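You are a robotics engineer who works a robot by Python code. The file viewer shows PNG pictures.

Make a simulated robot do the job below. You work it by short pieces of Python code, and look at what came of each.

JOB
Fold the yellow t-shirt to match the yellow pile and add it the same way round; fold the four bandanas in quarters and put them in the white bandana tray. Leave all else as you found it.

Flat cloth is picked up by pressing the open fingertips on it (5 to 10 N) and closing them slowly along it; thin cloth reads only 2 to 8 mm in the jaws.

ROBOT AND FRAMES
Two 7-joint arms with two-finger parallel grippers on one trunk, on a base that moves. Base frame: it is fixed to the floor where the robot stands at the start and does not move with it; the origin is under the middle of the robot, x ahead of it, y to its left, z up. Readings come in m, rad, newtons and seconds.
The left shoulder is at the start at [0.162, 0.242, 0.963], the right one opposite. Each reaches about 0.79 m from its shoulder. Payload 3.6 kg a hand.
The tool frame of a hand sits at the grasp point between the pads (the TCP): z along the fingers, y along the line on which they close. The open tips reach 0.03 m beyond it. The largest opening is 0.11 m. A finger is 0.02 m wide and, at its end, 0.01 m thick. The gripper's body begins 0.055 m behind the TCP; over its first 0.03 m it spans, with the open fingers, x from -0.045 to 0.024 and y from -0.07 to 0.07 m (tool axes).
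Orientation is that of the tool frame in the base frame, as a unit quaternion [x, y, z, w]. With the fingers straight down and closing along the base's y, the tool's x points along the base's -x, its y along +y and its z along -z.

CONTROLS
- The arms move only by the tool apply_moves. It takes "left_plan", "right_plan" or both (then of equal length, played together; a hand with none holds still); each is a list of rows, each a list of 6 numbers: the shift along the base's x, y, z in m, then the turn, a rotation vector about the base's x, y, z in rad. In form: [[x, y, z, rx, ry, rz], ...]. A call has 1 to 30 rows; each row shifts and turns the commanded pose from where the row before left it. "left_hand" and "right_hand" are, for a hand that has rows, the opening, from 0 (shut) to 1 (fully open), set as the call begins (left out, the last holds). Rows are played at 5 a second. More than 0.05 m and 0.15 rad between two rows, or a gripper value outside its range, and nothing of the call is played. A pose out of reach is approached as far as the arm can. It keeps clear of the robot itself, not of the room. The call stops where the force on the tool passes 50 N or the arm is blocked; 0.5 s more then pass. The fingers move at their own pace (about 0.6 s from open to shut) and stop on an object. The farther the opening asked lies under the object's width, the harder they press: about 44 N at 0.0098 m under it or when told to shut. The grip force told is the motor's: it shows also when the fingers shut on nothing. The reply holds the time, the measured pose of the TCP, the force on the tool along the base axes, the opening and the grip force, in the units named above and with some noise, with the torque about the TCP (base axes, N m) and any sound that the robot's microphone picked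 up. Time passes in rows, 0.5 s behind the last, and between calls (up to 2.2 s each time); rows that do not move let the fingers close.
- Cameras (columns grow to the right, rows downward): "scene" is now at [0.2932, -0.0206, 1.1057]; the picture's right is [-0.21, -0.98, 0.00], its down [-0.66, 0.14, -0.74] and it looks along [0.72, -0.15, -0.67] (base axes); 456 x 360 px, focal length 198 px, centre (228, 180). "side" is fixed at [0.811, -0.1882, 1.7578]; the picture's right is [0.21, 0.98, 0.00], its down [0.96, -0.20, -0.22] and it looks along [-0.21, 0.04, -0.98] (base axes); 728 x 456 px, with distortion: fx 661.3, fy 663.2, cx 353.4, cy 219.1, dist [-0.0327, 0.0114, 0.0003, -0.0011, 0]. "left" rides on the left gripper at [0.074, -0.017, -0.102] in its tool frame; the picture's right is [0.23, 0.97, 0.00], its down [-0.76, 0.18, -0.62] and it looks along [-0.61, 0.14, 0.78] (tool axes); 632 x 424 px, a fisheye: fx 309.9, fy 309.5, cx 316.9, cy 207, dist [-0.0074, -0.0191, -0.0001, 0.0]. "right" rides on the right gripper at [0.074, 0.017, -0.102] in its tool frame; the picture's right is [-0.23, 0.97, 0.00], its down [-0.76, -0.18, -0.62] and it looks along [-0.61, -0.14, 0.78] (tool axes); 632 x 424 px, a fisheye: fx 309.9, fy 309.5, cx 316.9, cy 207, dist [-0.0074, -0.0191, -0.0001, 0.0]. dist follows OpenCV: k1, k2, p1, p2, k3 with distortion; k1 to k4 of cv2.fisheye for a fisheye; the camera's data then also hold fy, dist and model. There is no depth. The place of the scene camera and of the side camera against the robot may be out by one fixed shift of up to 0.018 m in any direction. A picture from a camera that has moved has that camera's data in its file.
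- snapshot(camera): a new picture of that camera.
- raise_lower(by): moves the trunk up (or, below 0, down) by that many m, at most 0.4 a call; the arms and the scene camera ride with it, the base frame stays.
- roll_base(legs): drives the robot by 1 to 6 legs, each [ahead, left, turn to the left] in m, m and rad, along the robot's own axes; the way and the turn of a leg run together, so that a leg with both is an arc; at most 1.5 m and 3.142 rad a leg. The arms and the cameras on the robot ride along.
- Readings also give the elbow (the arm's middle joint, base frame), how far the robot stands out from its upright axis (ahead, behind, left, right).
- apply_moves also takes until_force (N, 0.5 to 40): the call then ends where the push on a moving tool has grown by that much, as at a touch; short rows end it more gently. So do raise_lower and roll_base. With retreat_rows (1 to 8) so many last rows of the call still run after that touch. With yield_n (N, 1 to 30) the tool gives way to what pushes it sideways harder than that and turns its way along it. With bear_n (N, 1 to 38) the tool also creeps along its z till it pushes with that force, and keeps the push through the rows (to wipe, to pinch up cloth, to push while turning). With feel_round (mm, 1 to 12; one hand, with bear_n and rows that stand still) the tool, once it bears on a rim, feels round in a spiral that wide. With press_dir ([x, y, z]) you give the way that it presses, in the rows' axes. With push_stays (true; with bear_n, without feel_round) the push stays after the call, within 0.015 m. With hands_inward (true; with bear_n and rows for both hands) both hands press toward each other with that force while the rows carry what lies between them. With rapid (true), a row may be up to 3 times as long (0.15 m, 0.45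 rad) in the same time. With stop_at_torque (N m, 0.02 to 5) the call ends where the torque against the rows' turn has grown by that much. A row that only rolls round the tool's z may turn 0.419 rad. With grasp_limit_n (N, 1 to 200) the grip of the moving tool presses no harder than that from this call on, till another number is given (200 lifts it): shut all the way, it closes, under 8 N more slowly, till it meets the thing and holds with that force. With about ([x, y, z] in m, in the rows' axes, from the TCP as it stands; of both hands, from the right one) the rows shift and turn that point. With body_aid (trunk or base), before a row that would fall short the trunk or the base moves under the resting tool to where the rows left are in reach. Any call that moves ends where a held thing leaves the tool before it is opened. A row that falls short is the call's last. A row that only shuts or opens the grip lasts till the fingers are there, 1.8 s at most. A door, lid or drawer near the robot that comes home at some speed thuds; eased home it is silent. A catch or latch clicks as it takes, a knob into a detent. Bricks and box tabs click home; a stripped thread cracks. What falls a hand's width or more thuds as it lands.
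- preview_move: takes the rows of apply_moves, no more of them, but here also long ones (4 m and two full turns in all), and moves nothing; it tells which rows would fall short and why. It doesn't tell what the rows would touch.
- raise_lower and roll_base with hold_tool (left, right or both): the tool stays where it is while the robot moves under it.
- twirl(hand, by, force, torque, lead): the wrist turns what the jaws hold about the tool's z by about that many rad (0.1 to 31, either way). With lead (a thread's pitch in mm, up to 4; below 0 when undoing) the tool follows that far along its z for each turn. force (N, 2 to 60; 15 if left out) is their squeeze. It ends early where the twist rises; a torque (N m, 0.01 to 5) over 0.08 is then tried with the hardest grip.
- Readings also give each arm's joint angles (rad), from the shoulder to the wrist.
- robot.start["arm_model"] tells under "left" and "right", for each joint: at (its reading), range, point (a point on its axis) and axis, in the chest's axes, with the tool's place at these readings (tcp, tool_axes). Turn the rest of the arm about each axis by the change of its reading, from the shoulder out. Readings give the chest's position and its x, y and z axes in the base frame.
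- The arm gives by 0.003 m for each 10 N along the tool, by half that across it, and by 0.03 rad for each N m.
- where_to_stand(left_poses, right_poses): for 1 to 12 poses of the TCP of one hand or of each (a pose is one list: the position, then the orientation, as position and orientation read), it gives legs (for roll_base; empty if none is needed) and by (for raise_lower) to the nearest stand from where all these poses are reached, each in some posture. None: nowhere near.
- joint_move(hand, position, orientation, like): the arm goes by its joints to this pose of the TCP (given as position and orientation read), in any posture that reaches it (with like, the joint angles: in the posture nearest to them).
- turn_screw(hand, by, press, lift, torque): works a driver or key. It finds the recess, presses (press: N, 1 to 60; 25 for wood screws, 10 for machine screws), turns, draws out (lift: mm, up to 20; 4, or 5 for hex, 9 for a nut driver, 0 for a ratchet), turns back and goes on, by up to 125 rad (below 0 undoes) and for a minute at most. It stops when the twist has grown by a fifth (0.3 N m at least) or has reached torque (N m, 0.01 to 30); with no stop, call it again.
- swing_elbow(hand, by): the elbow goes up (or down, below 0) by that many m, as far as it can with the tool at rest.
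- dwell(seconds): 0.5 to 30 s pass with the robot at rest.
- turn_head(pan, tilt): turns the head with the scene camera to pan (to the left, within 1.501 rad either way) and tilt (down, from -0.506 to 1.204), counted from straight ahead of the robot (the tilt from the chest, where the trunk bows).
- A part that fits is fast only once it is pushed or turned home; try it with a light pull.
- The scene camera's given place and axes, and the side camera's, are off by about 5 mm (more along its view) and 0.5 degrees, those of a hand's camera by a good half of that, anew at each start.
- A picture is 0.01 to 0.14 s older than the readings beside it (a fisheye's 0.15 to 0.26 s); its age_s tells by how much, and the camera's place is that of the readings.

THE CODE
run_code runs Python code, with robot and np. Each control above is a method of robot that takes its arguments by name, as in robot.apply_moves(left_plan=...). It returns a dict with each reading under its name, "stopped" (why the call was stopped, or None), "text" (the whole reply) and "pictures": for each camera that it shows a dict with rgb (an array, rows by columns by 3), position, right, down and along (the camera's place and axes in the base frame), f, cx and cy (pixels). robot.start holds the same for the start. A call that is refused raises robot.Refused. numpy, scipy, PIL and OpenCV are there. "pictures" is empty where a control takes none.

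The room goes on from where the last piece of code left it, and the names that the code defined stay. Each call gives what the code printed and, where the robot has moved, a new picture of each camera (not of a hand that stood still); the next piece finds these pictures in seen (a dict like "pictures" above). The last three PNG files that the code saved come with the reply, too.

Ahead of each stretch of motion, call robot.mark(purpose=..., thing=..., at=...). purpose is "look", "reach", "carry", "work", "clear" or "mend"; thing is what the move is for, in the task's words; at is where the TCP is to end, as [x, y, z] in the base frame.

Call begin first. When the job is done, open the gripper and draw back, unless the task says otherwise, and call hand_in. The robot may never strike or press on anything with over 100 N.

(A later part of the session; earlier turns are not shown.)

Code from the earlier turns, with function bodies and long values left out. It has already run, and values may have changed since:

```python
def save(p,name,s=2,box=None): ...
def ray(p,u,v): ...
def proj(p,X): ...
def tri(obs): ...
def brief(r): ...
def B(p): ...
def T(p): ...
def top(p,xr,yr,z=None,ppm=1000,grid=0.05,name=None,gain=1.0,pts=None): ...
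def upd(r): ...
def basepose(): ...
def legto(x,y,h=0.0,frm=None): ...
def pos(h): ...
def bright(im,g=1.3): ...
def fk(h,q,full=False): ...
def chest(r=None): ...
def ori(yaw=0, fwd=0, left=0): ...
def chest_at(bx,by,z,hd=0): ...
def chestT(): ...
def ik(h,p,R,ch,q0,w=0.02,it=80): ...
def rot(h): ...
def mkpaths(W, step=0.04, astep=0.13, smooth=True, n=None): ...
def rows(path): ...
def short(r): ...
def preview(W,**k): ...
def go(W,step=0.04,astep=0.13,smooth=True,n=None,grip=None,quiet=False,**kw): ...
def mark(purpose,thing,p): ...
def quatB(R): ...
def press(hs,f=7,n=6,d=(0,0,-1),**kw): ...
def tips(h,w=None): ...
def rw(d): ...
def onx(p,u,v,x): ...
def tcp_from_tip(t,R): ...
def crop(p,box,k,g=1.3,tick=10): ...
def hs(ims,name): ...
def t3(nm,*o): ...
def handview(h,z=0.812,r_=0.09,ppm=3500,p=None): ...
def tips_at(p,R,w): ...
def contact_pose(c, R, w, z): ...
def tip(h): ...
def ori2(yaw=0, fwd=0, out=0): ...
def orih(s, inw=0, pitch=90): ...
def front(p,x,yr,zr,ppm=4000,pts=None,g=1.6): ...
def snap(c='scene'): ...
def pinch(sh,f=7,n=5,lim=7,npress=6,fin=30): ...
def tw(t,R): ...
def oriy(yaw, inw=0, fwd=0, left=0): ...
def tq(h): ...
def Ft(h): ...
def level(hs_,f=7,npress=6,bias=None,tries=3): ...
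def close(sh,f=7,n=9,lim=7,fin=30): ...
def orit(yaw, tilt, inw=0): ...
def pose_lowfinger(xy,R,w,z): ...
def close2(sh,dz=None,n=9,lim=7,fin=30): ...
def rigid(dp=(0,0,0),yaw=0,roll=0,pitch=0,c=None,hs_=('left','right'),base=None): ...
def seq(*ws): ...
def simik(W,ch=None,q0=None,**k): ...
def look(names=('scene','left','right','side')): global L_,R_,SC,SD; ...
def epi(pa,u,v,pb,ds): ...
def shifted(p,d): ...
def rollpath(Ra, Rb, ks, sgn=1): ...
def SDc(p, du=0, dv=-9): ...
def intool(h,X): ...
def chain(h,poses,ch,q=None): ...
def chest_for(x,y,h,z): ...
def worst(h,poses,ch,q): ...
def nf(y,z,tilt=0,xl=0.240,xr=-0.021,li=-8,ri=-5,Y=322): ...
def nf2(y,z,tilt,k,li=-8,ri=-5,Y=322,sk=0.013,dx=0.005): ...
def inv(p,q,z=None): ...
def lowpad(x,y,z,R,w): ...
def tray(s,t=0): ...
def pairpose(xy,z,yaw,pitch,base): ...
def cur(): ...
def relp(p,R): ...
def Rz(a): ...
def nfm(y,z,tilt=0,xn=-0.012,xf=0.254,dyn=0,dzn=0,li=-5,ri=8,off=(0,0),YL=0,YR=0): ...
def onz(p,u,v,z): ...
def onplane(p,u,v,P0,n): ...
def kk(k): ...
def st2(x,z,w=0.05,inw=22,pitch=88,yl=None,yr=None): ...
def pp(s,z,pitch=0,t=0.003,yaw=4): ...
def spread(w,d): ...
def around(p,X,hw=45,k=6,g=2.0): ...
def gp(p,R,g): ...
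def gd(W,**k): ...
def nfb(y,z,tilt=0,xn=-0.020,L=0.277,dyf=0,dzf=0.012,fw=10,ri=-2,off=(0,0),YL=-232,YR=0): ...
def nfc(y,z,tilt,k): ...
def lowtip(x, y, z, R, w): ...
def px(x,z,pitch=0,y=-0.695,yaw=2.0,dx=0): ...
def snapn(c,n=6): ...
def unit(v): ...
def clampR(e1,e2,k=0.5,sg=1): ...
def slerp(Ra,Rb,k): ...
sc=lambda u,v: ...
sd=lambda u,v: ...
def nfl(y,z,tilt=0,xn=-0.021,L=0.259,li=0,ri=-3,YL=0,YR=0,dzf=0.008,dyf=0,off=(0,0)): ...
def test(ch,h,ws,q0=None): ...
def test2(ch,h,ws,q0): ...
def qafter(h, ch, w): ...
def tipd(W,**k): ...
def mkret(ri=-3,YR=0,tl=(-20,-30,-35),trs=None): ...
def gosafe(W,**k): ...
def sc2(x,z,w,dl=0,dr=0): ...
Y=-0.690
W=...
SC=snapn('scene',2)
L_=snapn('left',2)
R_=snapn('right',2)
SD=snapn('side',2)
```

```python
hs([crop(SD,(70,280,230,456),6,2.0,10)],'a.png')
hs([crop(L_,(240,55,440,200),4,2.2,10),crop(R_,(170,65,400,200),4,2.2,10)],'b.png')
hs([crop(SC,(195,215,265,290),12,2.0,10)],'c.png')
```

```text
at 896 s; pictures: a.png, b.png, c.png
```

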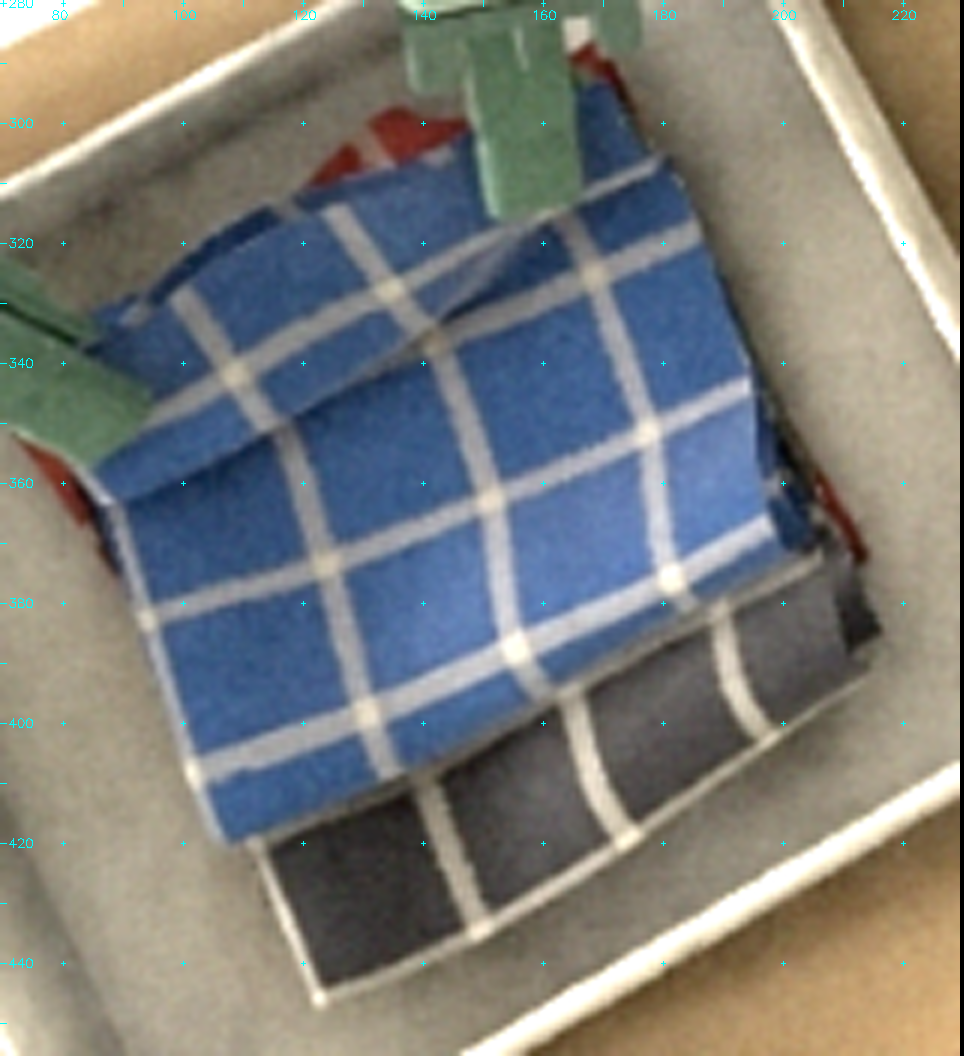

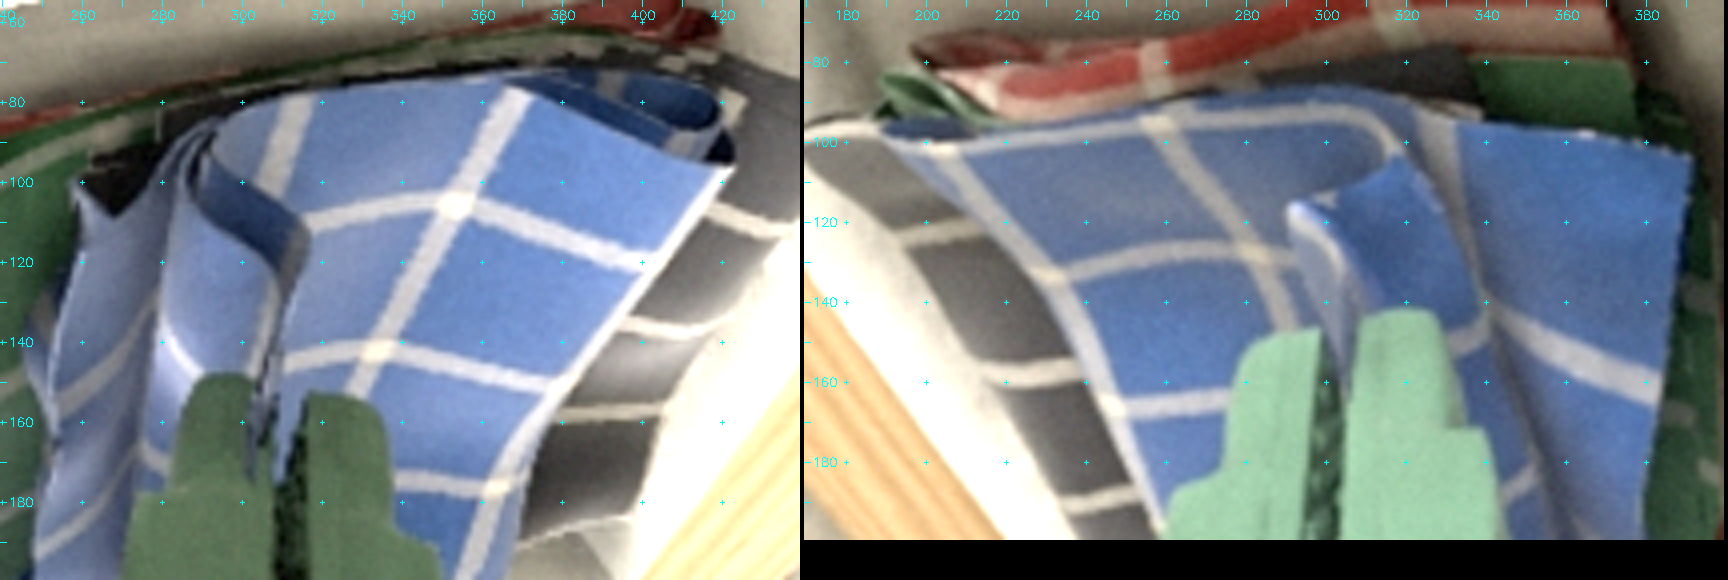

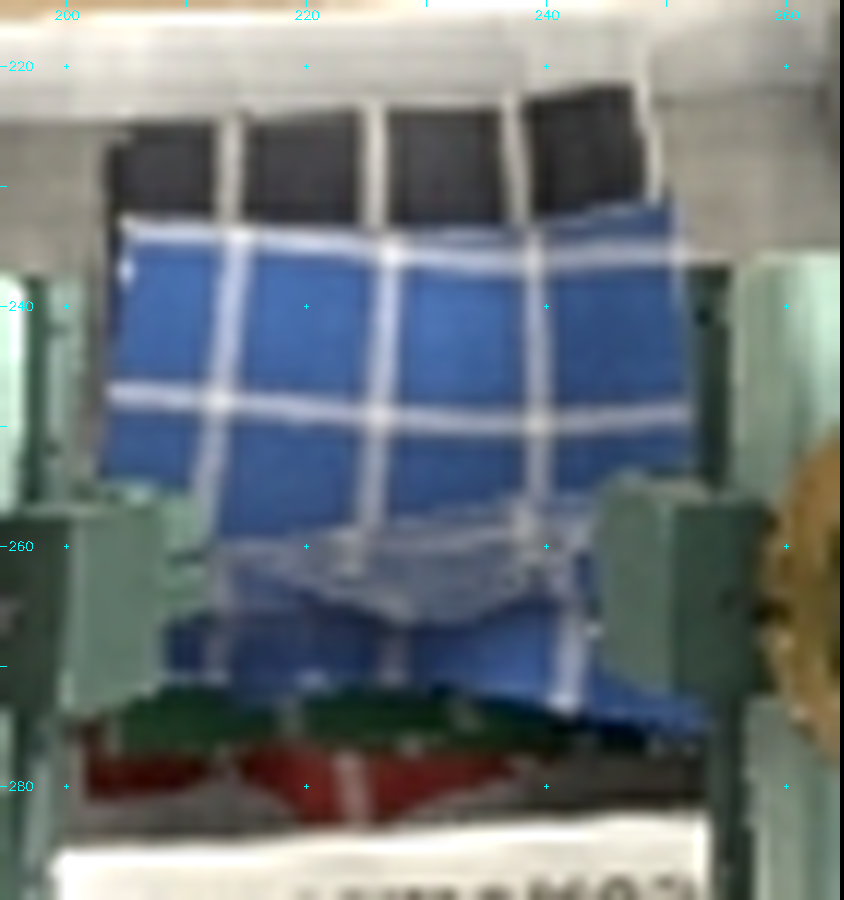

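```python
t3('mid L',(L_,421,97),(SD,197,367),(SC,205,233))
t3('mid 1',(L_,400,122),(SD,181,376),(SC,214,234)); t3('mid 2',(L_,377,152),(SD,155,388),(SC,227,235.5),(R_,247,167)); t3('mid 3',(SD,130.5,398),(SC,239,236),(R_,232,133)); t3('mid R',(SD,102,408),(SC,251,235.5),(R_,206,102))
t3('l3 L',(L_,368,77),(SD,194,344),(SC,203.5,247)); t3('l3 1',(L_,353,106),(SD,177.5,351),(SC,213,248)); t3('l3 2',(L_,334,142),(SD,151,362.5),(SC,226,249)); t3('l3 3',(SD,124,373.5),(SC,239.5,250),(R_,281,128)); t3('l3 R',(SD,94,382),(SC,252,249),(R_,258,95))
t3('l2 L',(L_,314,79),(SD,186,318)); 
t3('fold R',(SD,107,419),(SC,250.5,231.5),(R_,190,96))
t3('low edge R',(R_,391,103),(L_,235,227)); t3('low edge L',(L_,257,99),(SC,203,271))
t3('low e1',(L_,253,158),(SC,213,271.5)); t3('low e2',(L_,248,192),(SC,227,271.5),(R_,379,211)); t3('low e3',(SC,242,273.5),(R_,383,162))
```

```text
mid L [ 0.2025 -0.6237  0.8414] [0.0038, 0.0007, 0.004]
mid 1 [ 0.2023 -0.6507  0.8371] [0.0047, 0.0014, 0.0036]
mid 2 [ 0.1988 -0.6884  0.835 ] [0.004, 0.0028, 0.0029, 0.0032]
mid 3 [ 0.1982 -0.7239  0.8345] [0.0007, 0.0032, 0.003]
mid R [ 0.1942 -0.7605  0.8429] [0.0004, 0.0027, 0.0024]
l3 L [ 0.1692 -0.6199  0.8194] [0.003, 0.0007, 0.0026]
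l3 1 [ 0.1677 -0.6466  0.8173] [0.0021, 0.0017, 0.0018]
l3 2 [ 0.1654 -0.6859  0.8155] [0.0018, 0.0011, 0.002]
l3 3 [ 0.1614 -0.7244  0.8187] [0.0014, 0.0025, 0.0023]
l3 R [ 0.1561 -0.7615  0.8309] [0.0004, 0.0021, 0.0018]
l2 L [ 0.1299 -0.6178  0.8148] [0.002, 0.002]
fold R [ 0.2111 -0.7614  0.8414] [0.0015, 0.0018, 0.0007]
low edge R [ 0.081  -0.7602  0.8167] [0.0017, 0.0017]
low edge L [ 0.0961 -0.6245  0.8175] [0.0017, 0.0017]
low e1 [ 0.0885 -0.653   0.832 ] [0.0005, 0.0005]
low e2 [ 0.0857 -0.6881  0.8329] [0.0019, 0.0034, 0.0033]
low e3 [ 0.0822 -0.7298  0.8301] [0.0025, 0.0025]
at 896 s; pictures: none, as the robot has not moved
```

```python
Y=-0.690
W=seq(px(0.135,0.905,-10,y=Y,yaw=0.7),px(0.20,0.955,-20,y=Y,yaw=0.8),px(0.27,0.945,-26,y=Y,yaw=1.0),px(0.305,0.910,-26,y=Y,yaw=1.0))
ret=[px(0.262,0.905,-17,y=Y,yaw=1.0),px(0.205,0.895,-8,y=Y,yaw=0.8),px(0.16,0.866,-3,y=Y,yaw=0.6),px(0.13,0.847,-1,y=Y,yaw=0.5),px(0.109,0.838,0,y=Y,yaw=0.5)]
preview({h:W[h]+seq(*ret)[h] for h in W},step=0.02)
mark('mend','blue bandana',W['right'][-1][0])
r=gosafe(W,step=0.014,astep=0.07)
SC=snapn('scene',2); L_=snapn('left',2); R_=snapn('right',2); SD=snapn('side',2)
hs([crop(SC,(160,170,310,310),5,1.9,20),crop(SD,(20,240,280,456),3,1.9,20)],'a.png')
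hs([crop(L_,(50,0,400,260),2.5,1.9,20),crop(R_,(240,0,590,260),2.5,1.9,20)],'b.png')
```

```text
rows 25 every row is in reach
t=901.7 stop=None
  L p=[ 0.2977 -0.6247  0.9369] z=[ 0.24 -0.35 -0.91] y=[0.97 0.03 0.25] F=[0.2 0.7 0.4] w=0.0023 g=26.6
  R p=[ 0.2997 -0.7527  0.939 ] z=[ 0.23  0.27 -0.93] y=[-0.97 -0.03 -0.25] F=[-0.9 -0.1 -0.5] w=0.0023 g=26.7
left joints allow a turn about the tool's z of: [2.443, -4.014]
right joints allow a turn about the tool's z of: [3.491, -2.443]
at 902 s; pictures: scene, right, left, side, a.png, b.png
```

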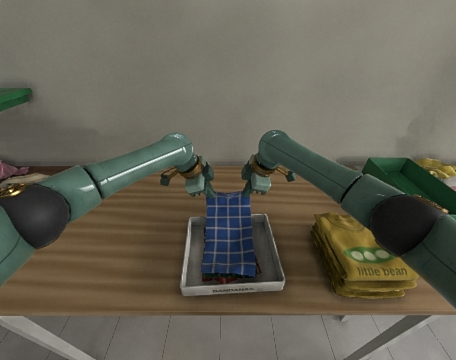

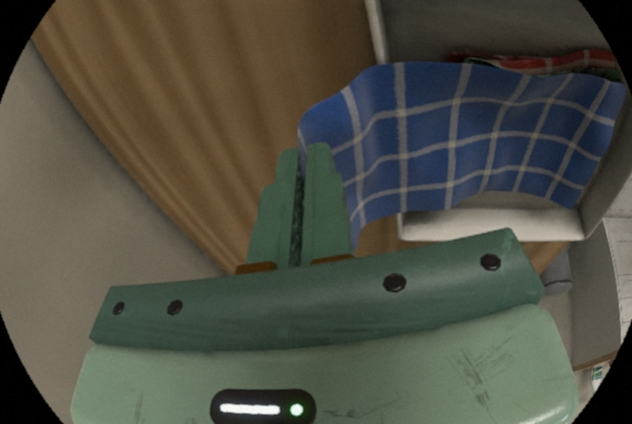

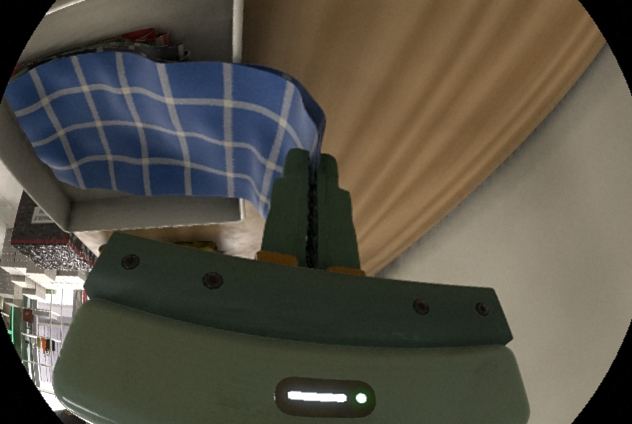

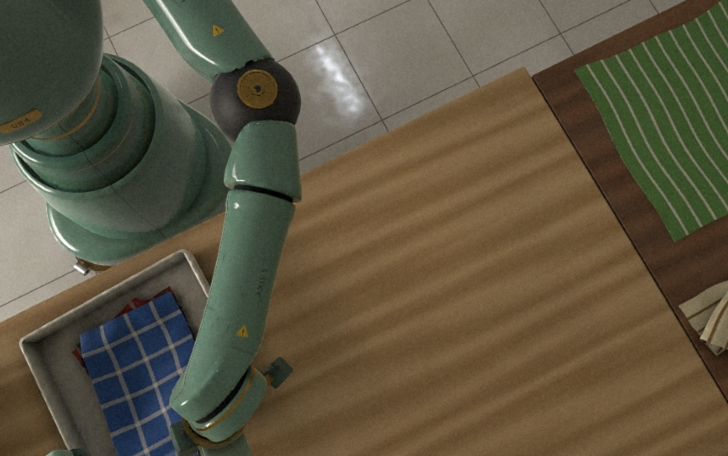

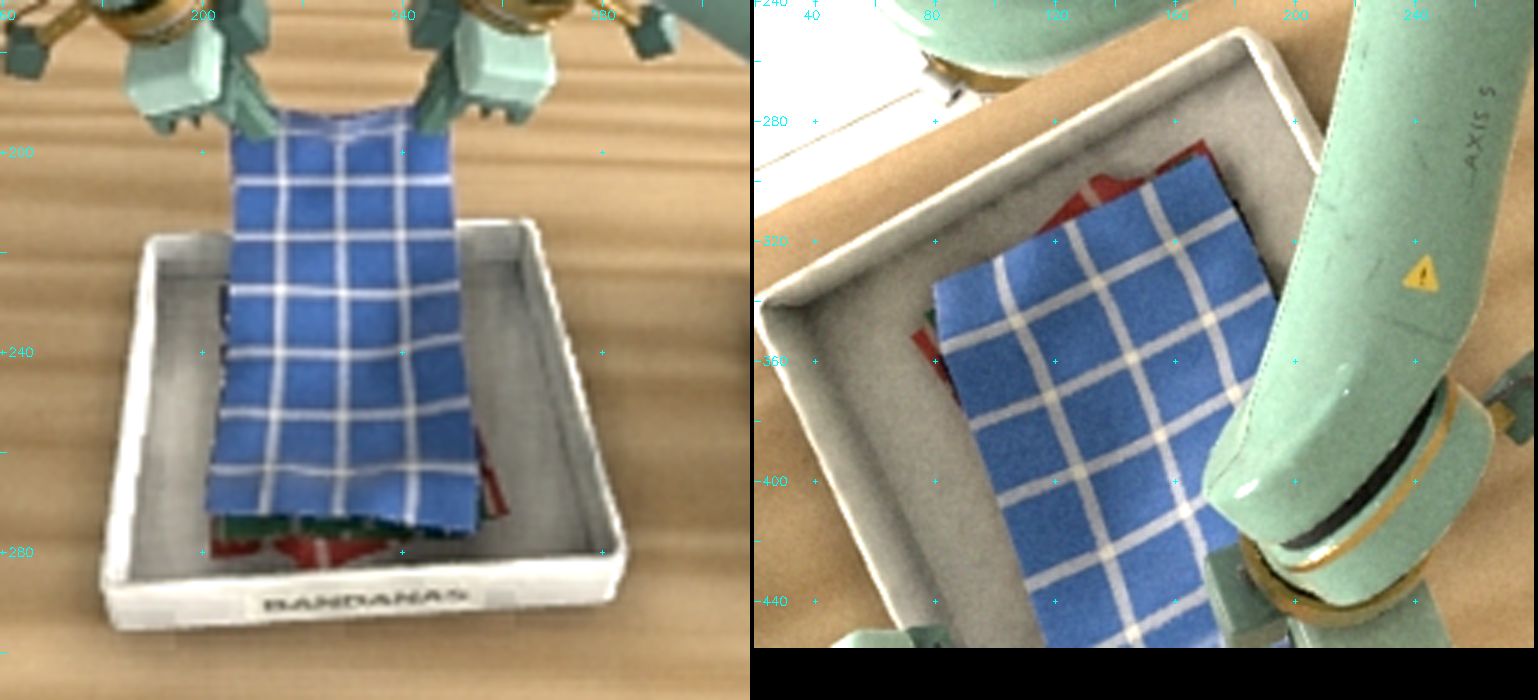

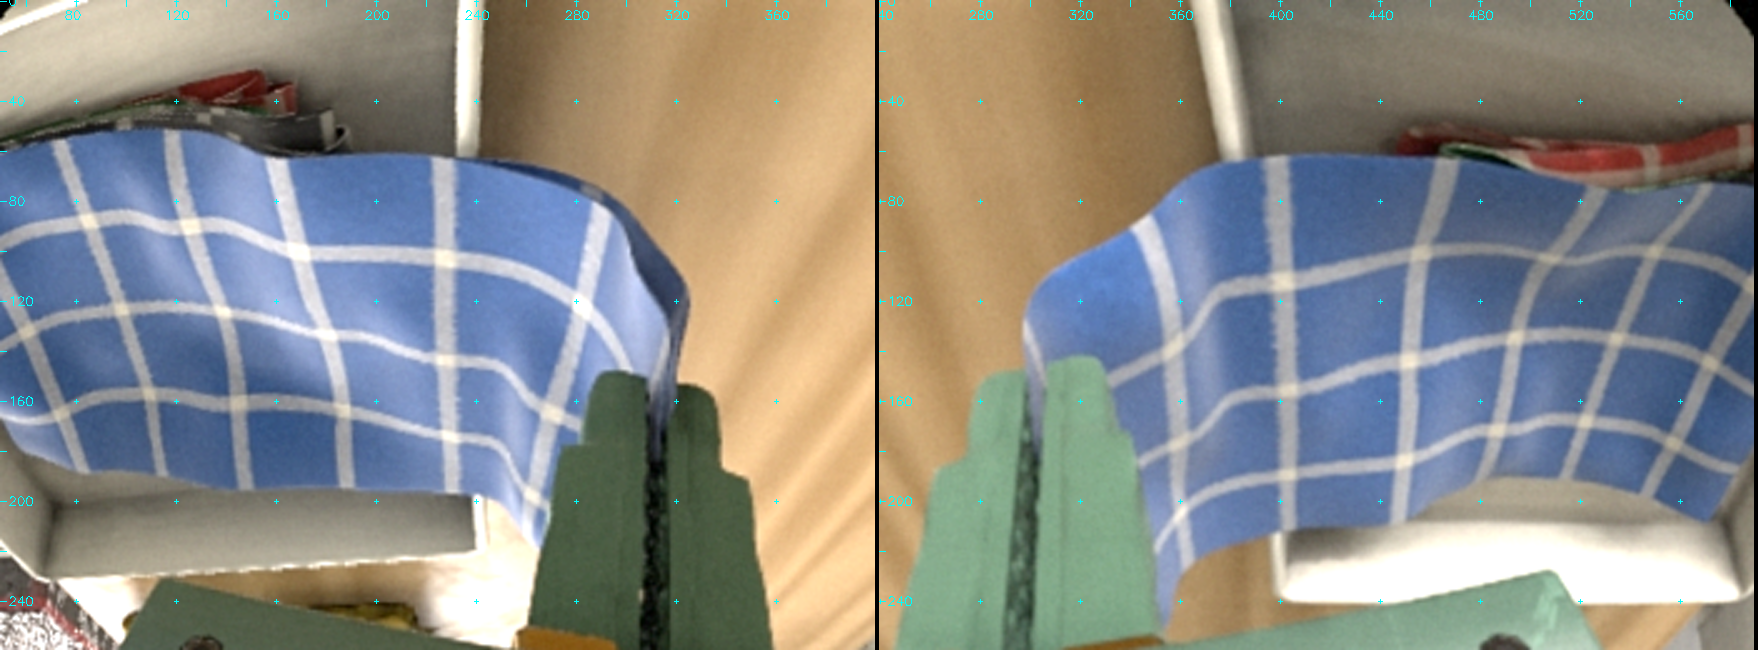

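```python
ret=[px(0.262,0.910,-17,y=Y,yaw=1.0),px(0.205,0.897,-8,y=Y,yaw=0.8),px(0.16,0.870,-3,y=Y,yaw=0.6),px(0.13,0.851,-1,y=Y,yaw=0.3),px(0.115,0.843,0,y=Y,yaw=0.0)]
mark('work','blue bandana',ret[-1]['right'][0])
r=gosafe(seq(*ret),step=0.011,astep=0.06)
SC=snapn('scene',2); L_=snapn('left',2); R_=snapn('right',2); SD=snapn('side',2)
hs([crop(SC,(185,205,275,295),8,1.9,10),top(SD,(0.03,0.30),(-0.83,-0.56),z=0.835,ppm=2600,gain=1.8)],'a.png')
hs([crop(L_,(220,10,500,250),3,2.1,20),crop(R_,(130,10,410,250),3,2.1,20)],'b.png')
print(tip('left'),tip('right'))
```

```text
t=906.5 stop=None
  L p=[ 0.0962 -0.6249  0.8651] z=[ 0.6  -0.35 -0.72] y=[0.77 0.   0.64] F=[0.3 1.1 0.1] w=0.0023 g=26.6
  R p=[ 0.0965 -0.753   0.865 ] z=[ 0.61  0.28 -0.74] y=[-0.77 -0.   -0.64] F=[-0.9  0.2 -0.2] w=0.0023 g=26.2
left joints allow a turn about the tool's z of: [4.189, -3.84]
right joints allow a turn about the tool's z of: [3.316, -4.363]
[ 0.1143 -0.6354  0.8436] [ 0.1148 -0.7447  0.8427]
at 906 s; pictures: scene, right, left, side, a.png, b.png
```

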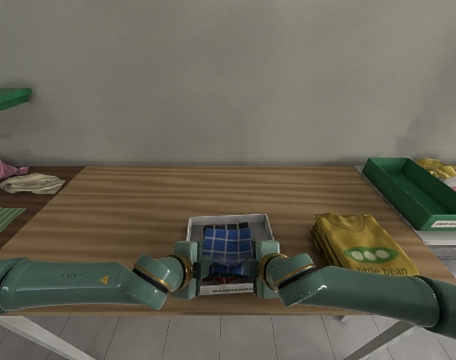

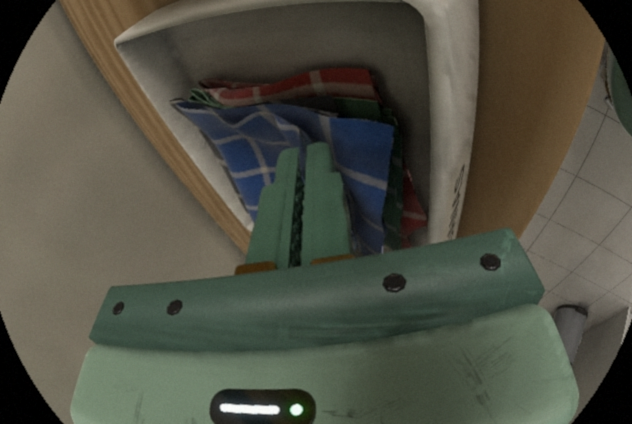

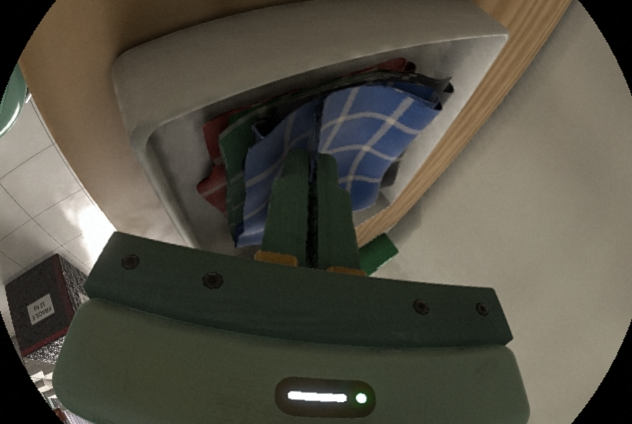

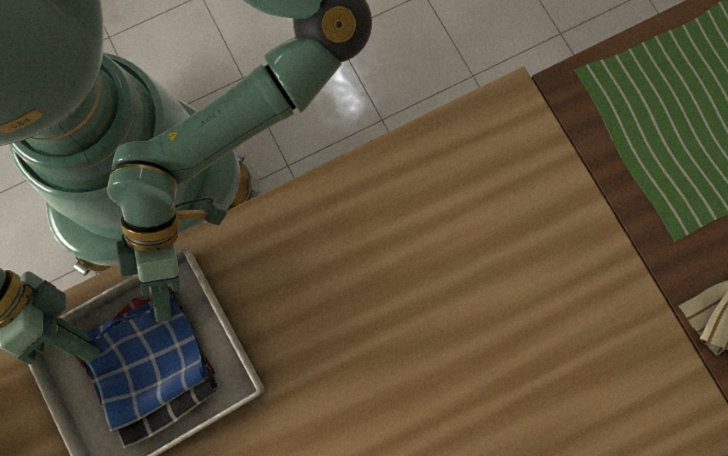

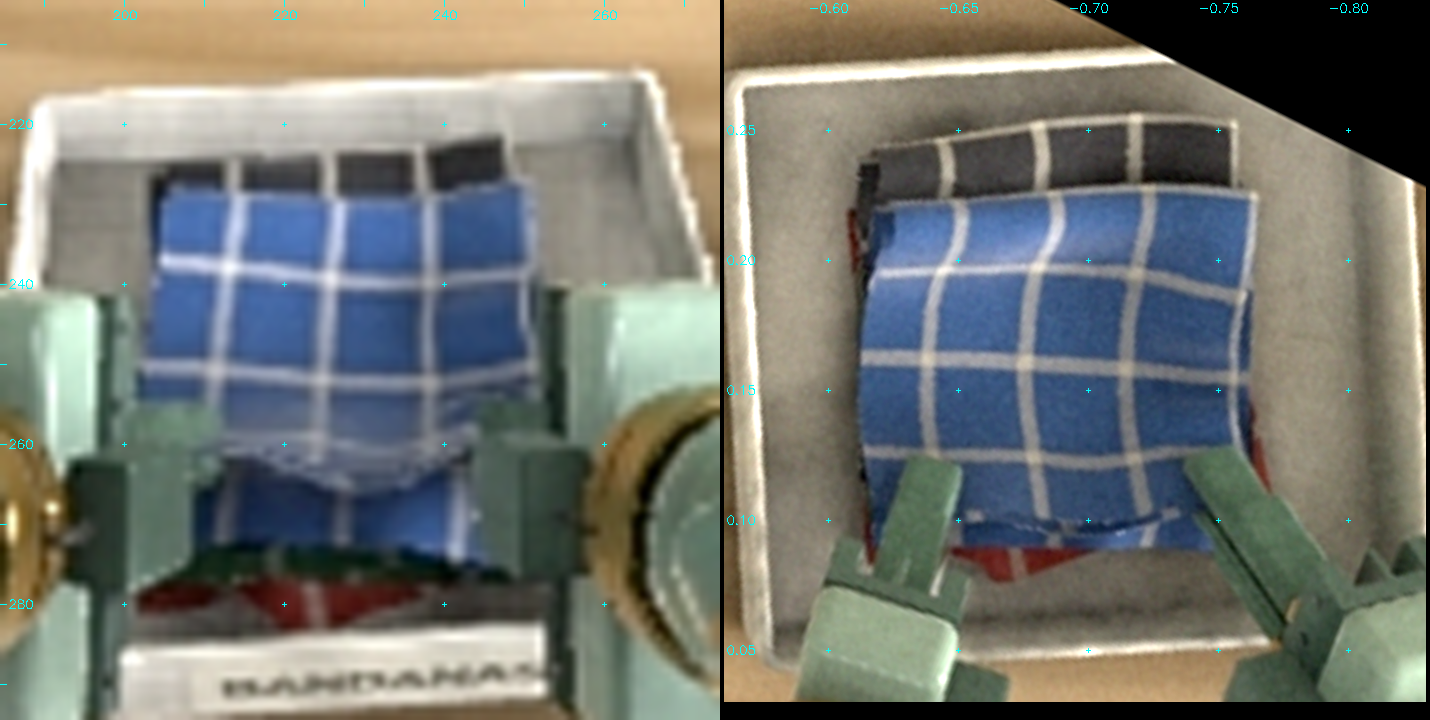

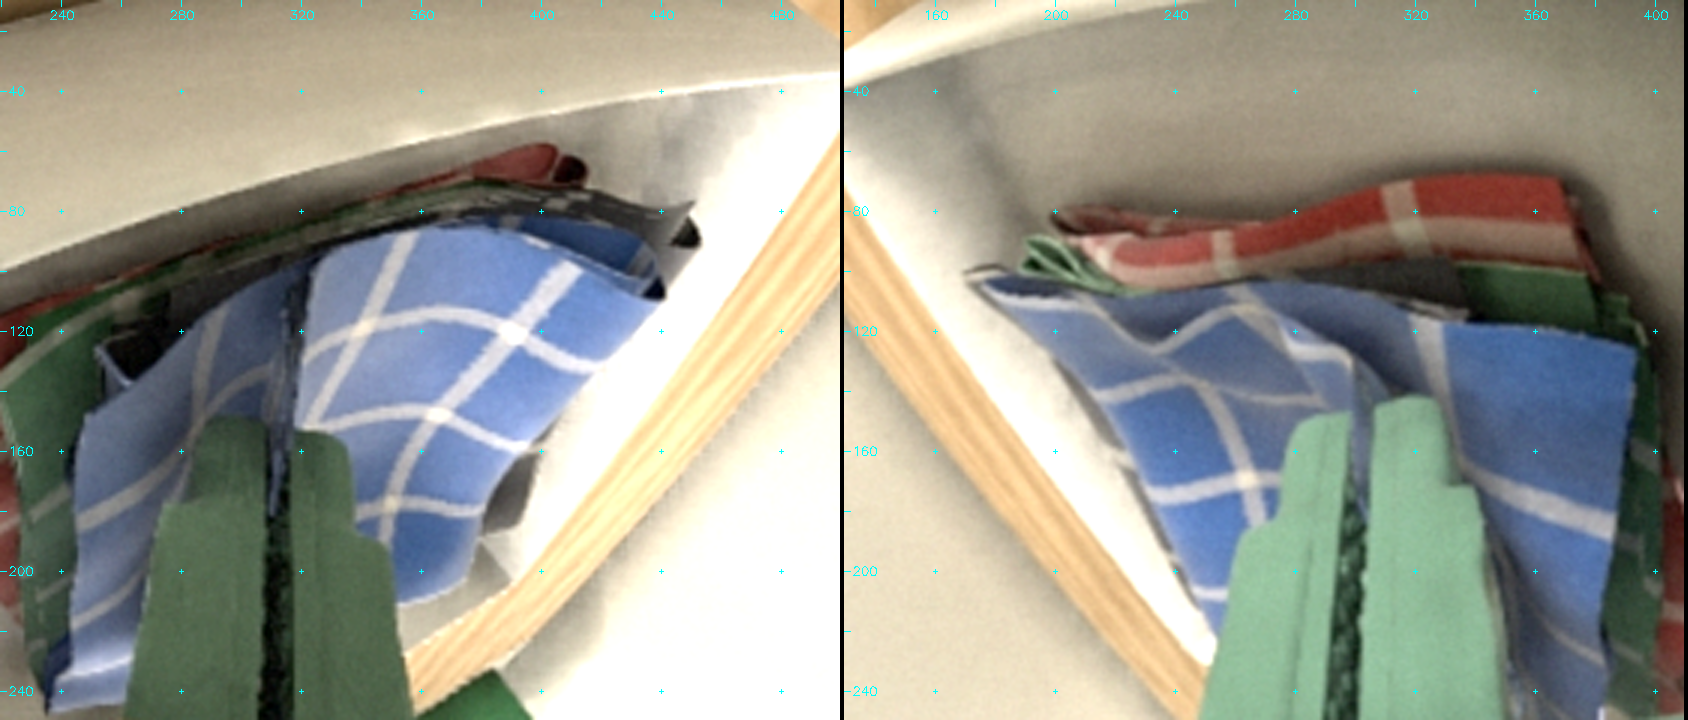

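```python
w0=px(0.112,0.839,0,y=Y,yaw=0.0)
W1=seq(spread(px(0.099,0.850,-1,y=Y,yaw=0),0.004),spread(px(0.085,0.880,-8,y=Y,yaw=0),0.012))
W2=seq(spread(px(0.075,0.96,-14,y=Y,yaw=0),0.05),spread(px(0.05,1.04,-16,y=Y,yaw=0),0.10))
preview({h:[w0[h]]+W1[h]+W2[h] for h in W1},step=0.016)
r=gosafe(seq(w0),step=0.004,quiet=True)
mark('clear','blue bandana',W2['right'][-1][0])
r=upd(robot.apply_moves(left_plan=[[0]*6],right_plan=[[0]*6],left_hand=0.015/0.11,right_hand=0.015/0.11))
r=gosafe({h:W1[h]+W2[h][:1] for h in W1},step=0.016)
SC=snapn('scene',3); L_=snapn('left',3); R_=snapn('right',3); SD=snapn('side',3)
hs([crop(SC,(175,205,290,300),7,1.9,10),top(SD,(0.03,0.30),(-0.83,-0.56),z=0.83,ppm=2600,gain=1.8)],'a.png')
hs([crop(L_,(150,0,470,230),3,2.0,20),crop(R_,(160,0,480,230),3,2.0,20)],'b.png')
```

```text
rows 16 every row is in reach
t=910.9 stop=None
  L p=[ 0.0619 -0.5745  0.9842] z=[ 0.42 -0.36 -0.84] y=[0.9  0.01 0.44] F=[0.4 1.  0.3] w=0.0154 g=0.0
  R p=[ 0.0626 -0.803   0.9863] z=[ 0.42  0.26 -0.87] y=[-0.9  -0.01 -0.44] F=[-0.5  0.1 -0.2] w=0.0151 g=0.1
left joints allow a turn about the tool's z of: [3.316, -2.793]
right joints allow a turn about the tool's z of: [2.618, -3.316]
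at 911 s; pictures: scene, right, left, side, a.png, b.png
```

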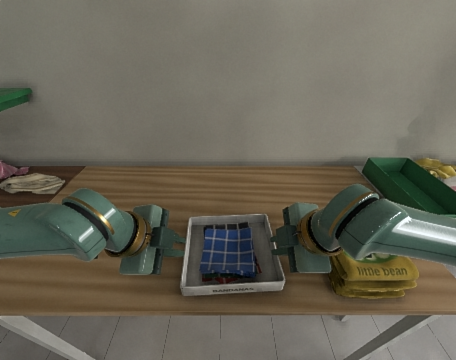

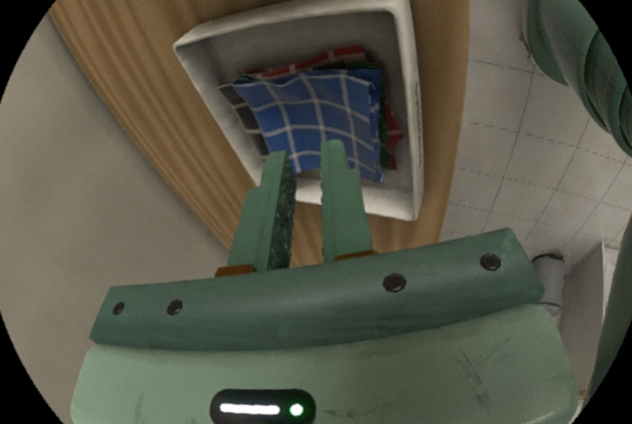

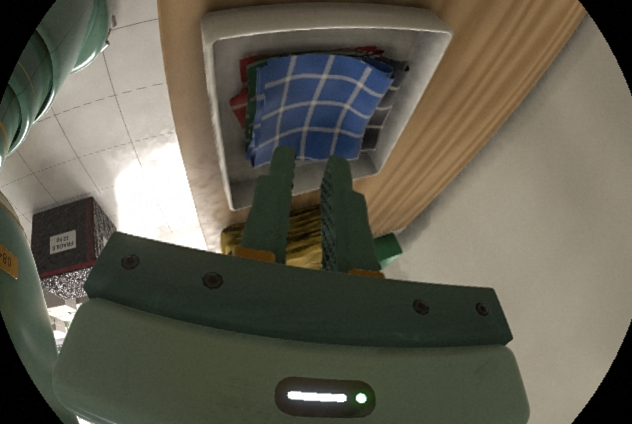

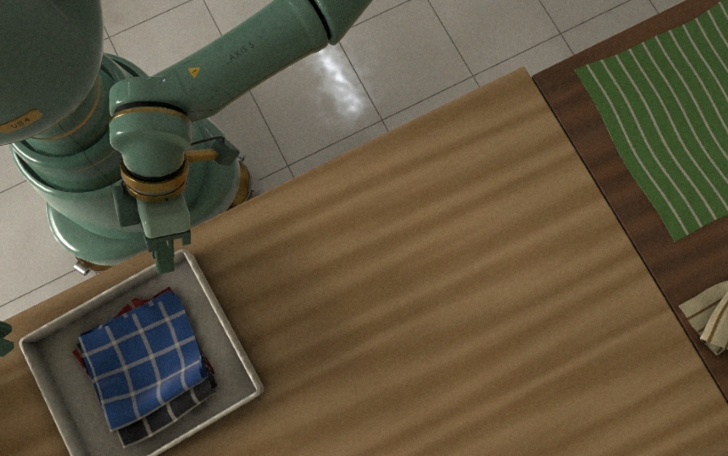

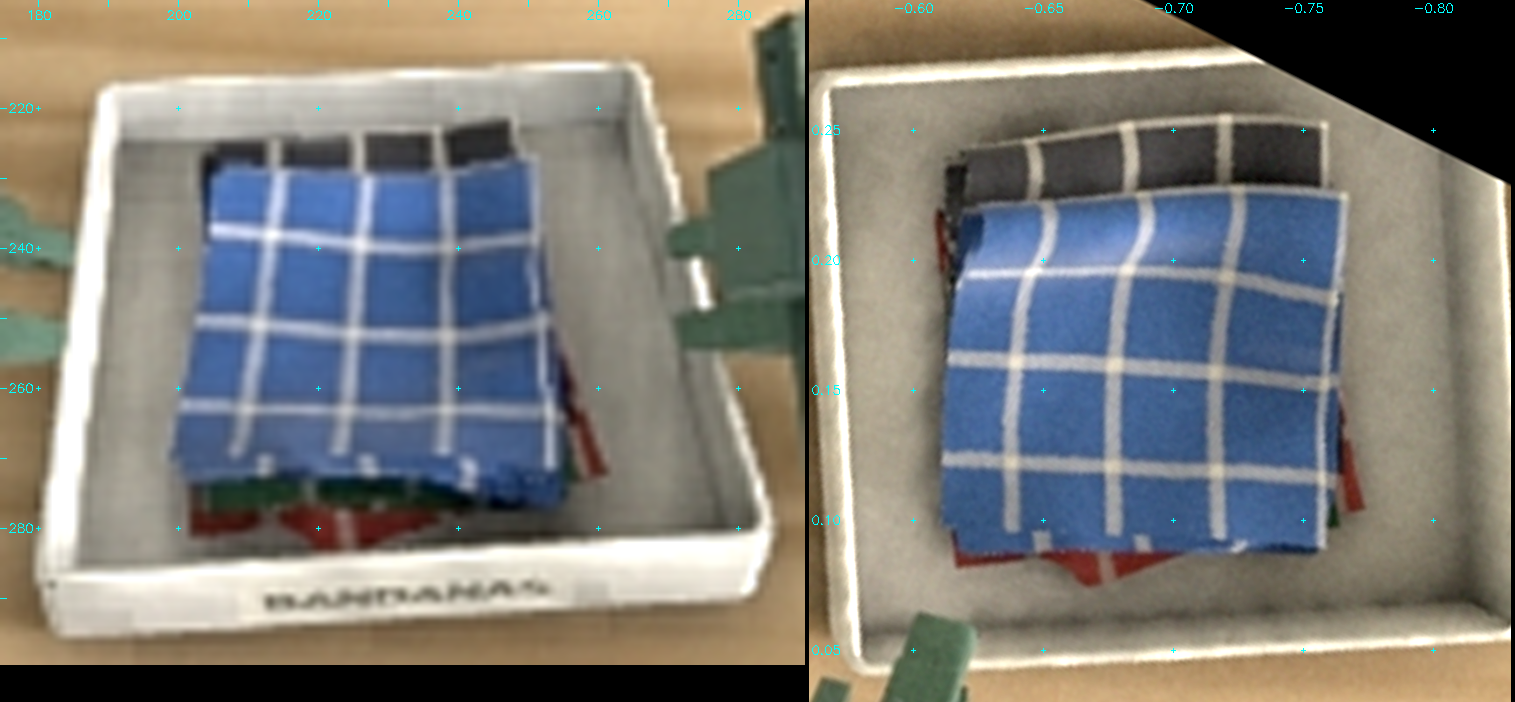

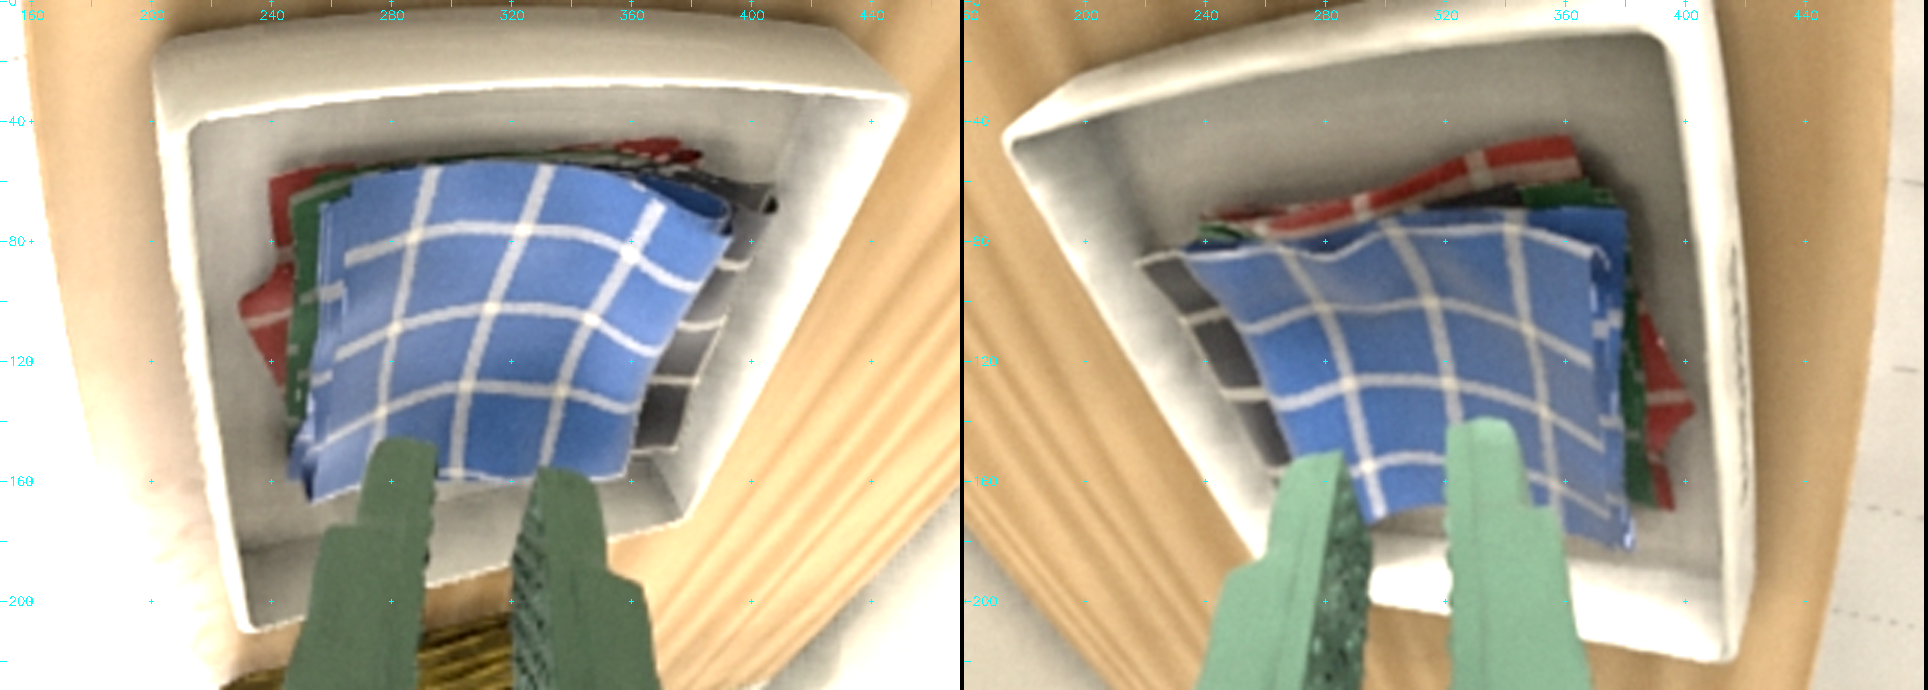

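```python
W=seq(spread(px(0.055,1.04,-20,y=Y,yaw=0),0.075),spread(px(0.02,1.12,-24,y=Y,yaw=0),0.085))
mark('clear','blue bandana',W['right'][-1][0])
r=gosafe(W,step=0.025,grip={'left':0.11,'right':0.11})
SC=snapn('scene',4); L_=snapn('left',3); R_=snapn('right',3); SD=snapn('side',3)
hs([crop(SC,(160,150,456,330),4,1.7,20)],'a.png')
hs([crop(L_,(130,0,470,260),3,1.9,20)],'b.png')
```

```text
t=912.9 stop=None
  L p=[ 0.0123 -0.5388  1.146 ] z=[ 0.27 -0.36 -0.89] y=[0.96 0.01 0.28] F=[0.4 0.9 0.1] w=0.1099 g=0.1
  R p=[ 0.0127 -0.8378  1.1479] z=[ 0.26  0.26 -0.93] y=[-0.96 -0.01 -0.28] F=[-0.7  0.3 -0.5] w=0.1099 g=0.0
left joints allow a turn about the tool's z of: [4.014, -3.316]
right joints allow a turn about the tool's z of: [3.142, -4.189]
at 913 s; pictures: scene, right, left, side, a.png, b.png
```

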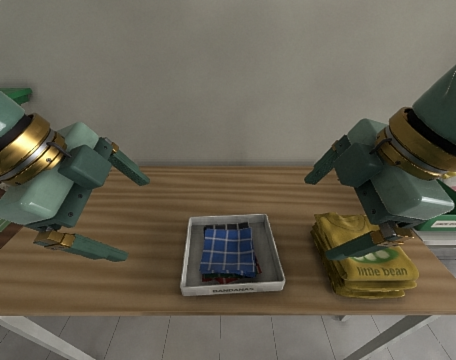

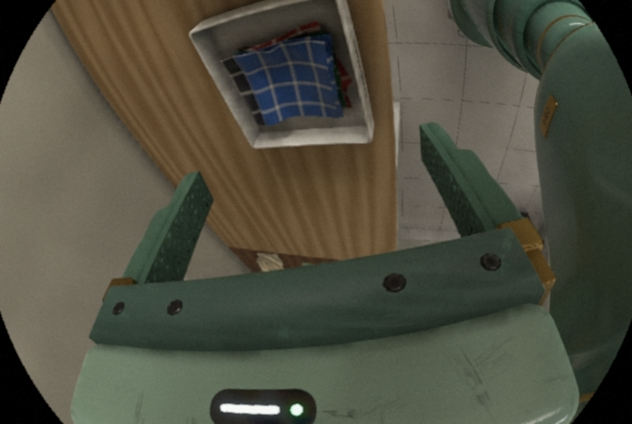

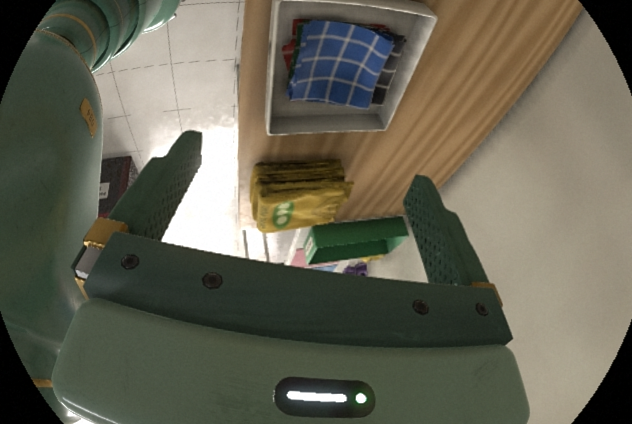

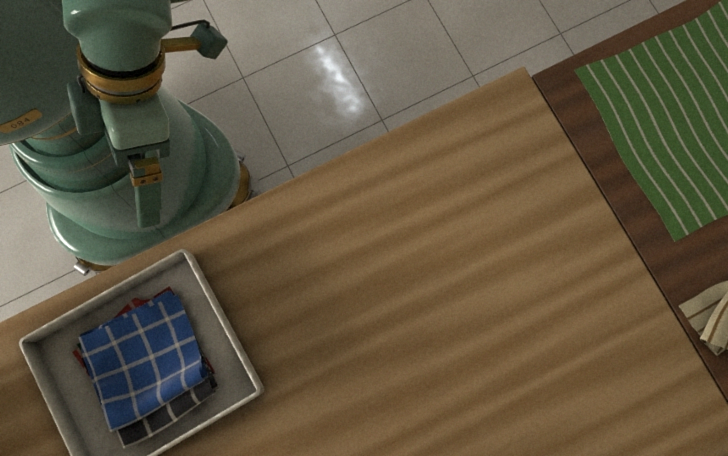

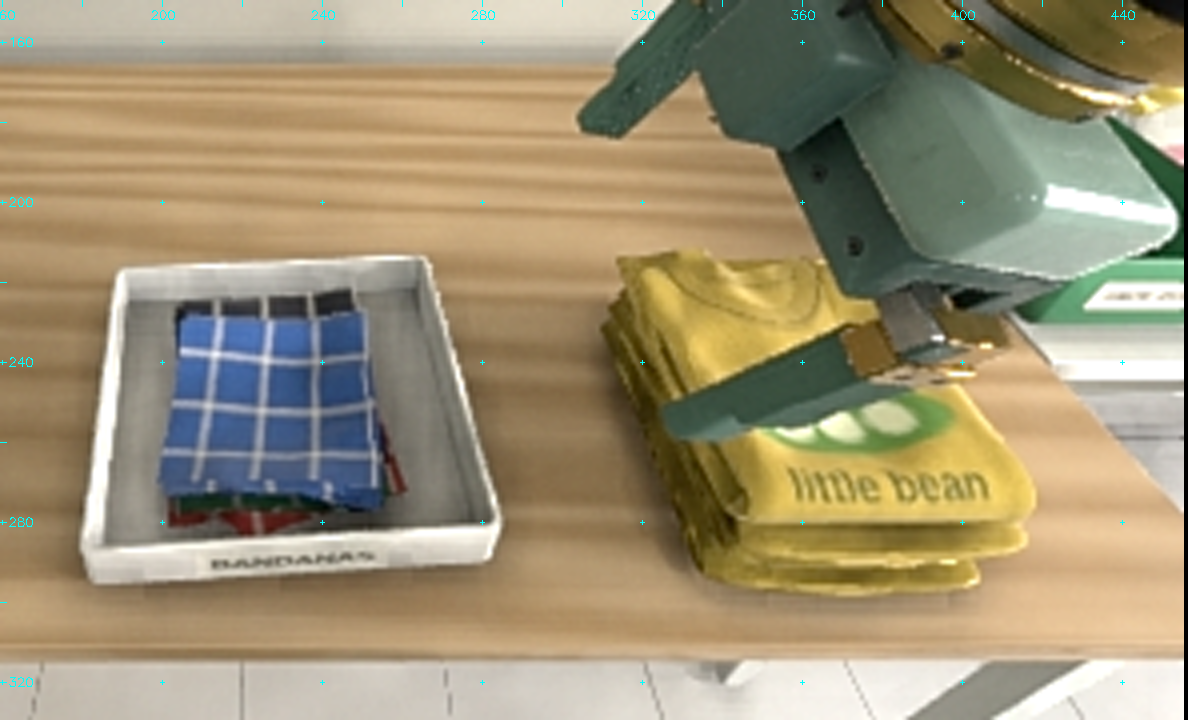

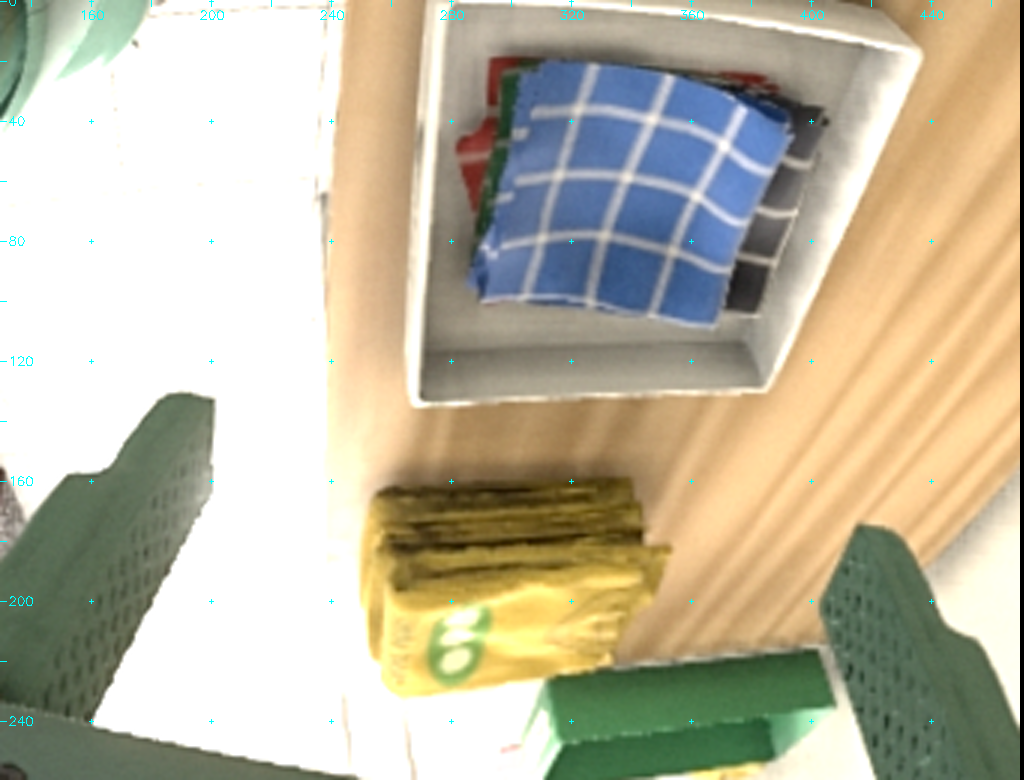

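Request:
hand_in()

```text
Handed in.
```

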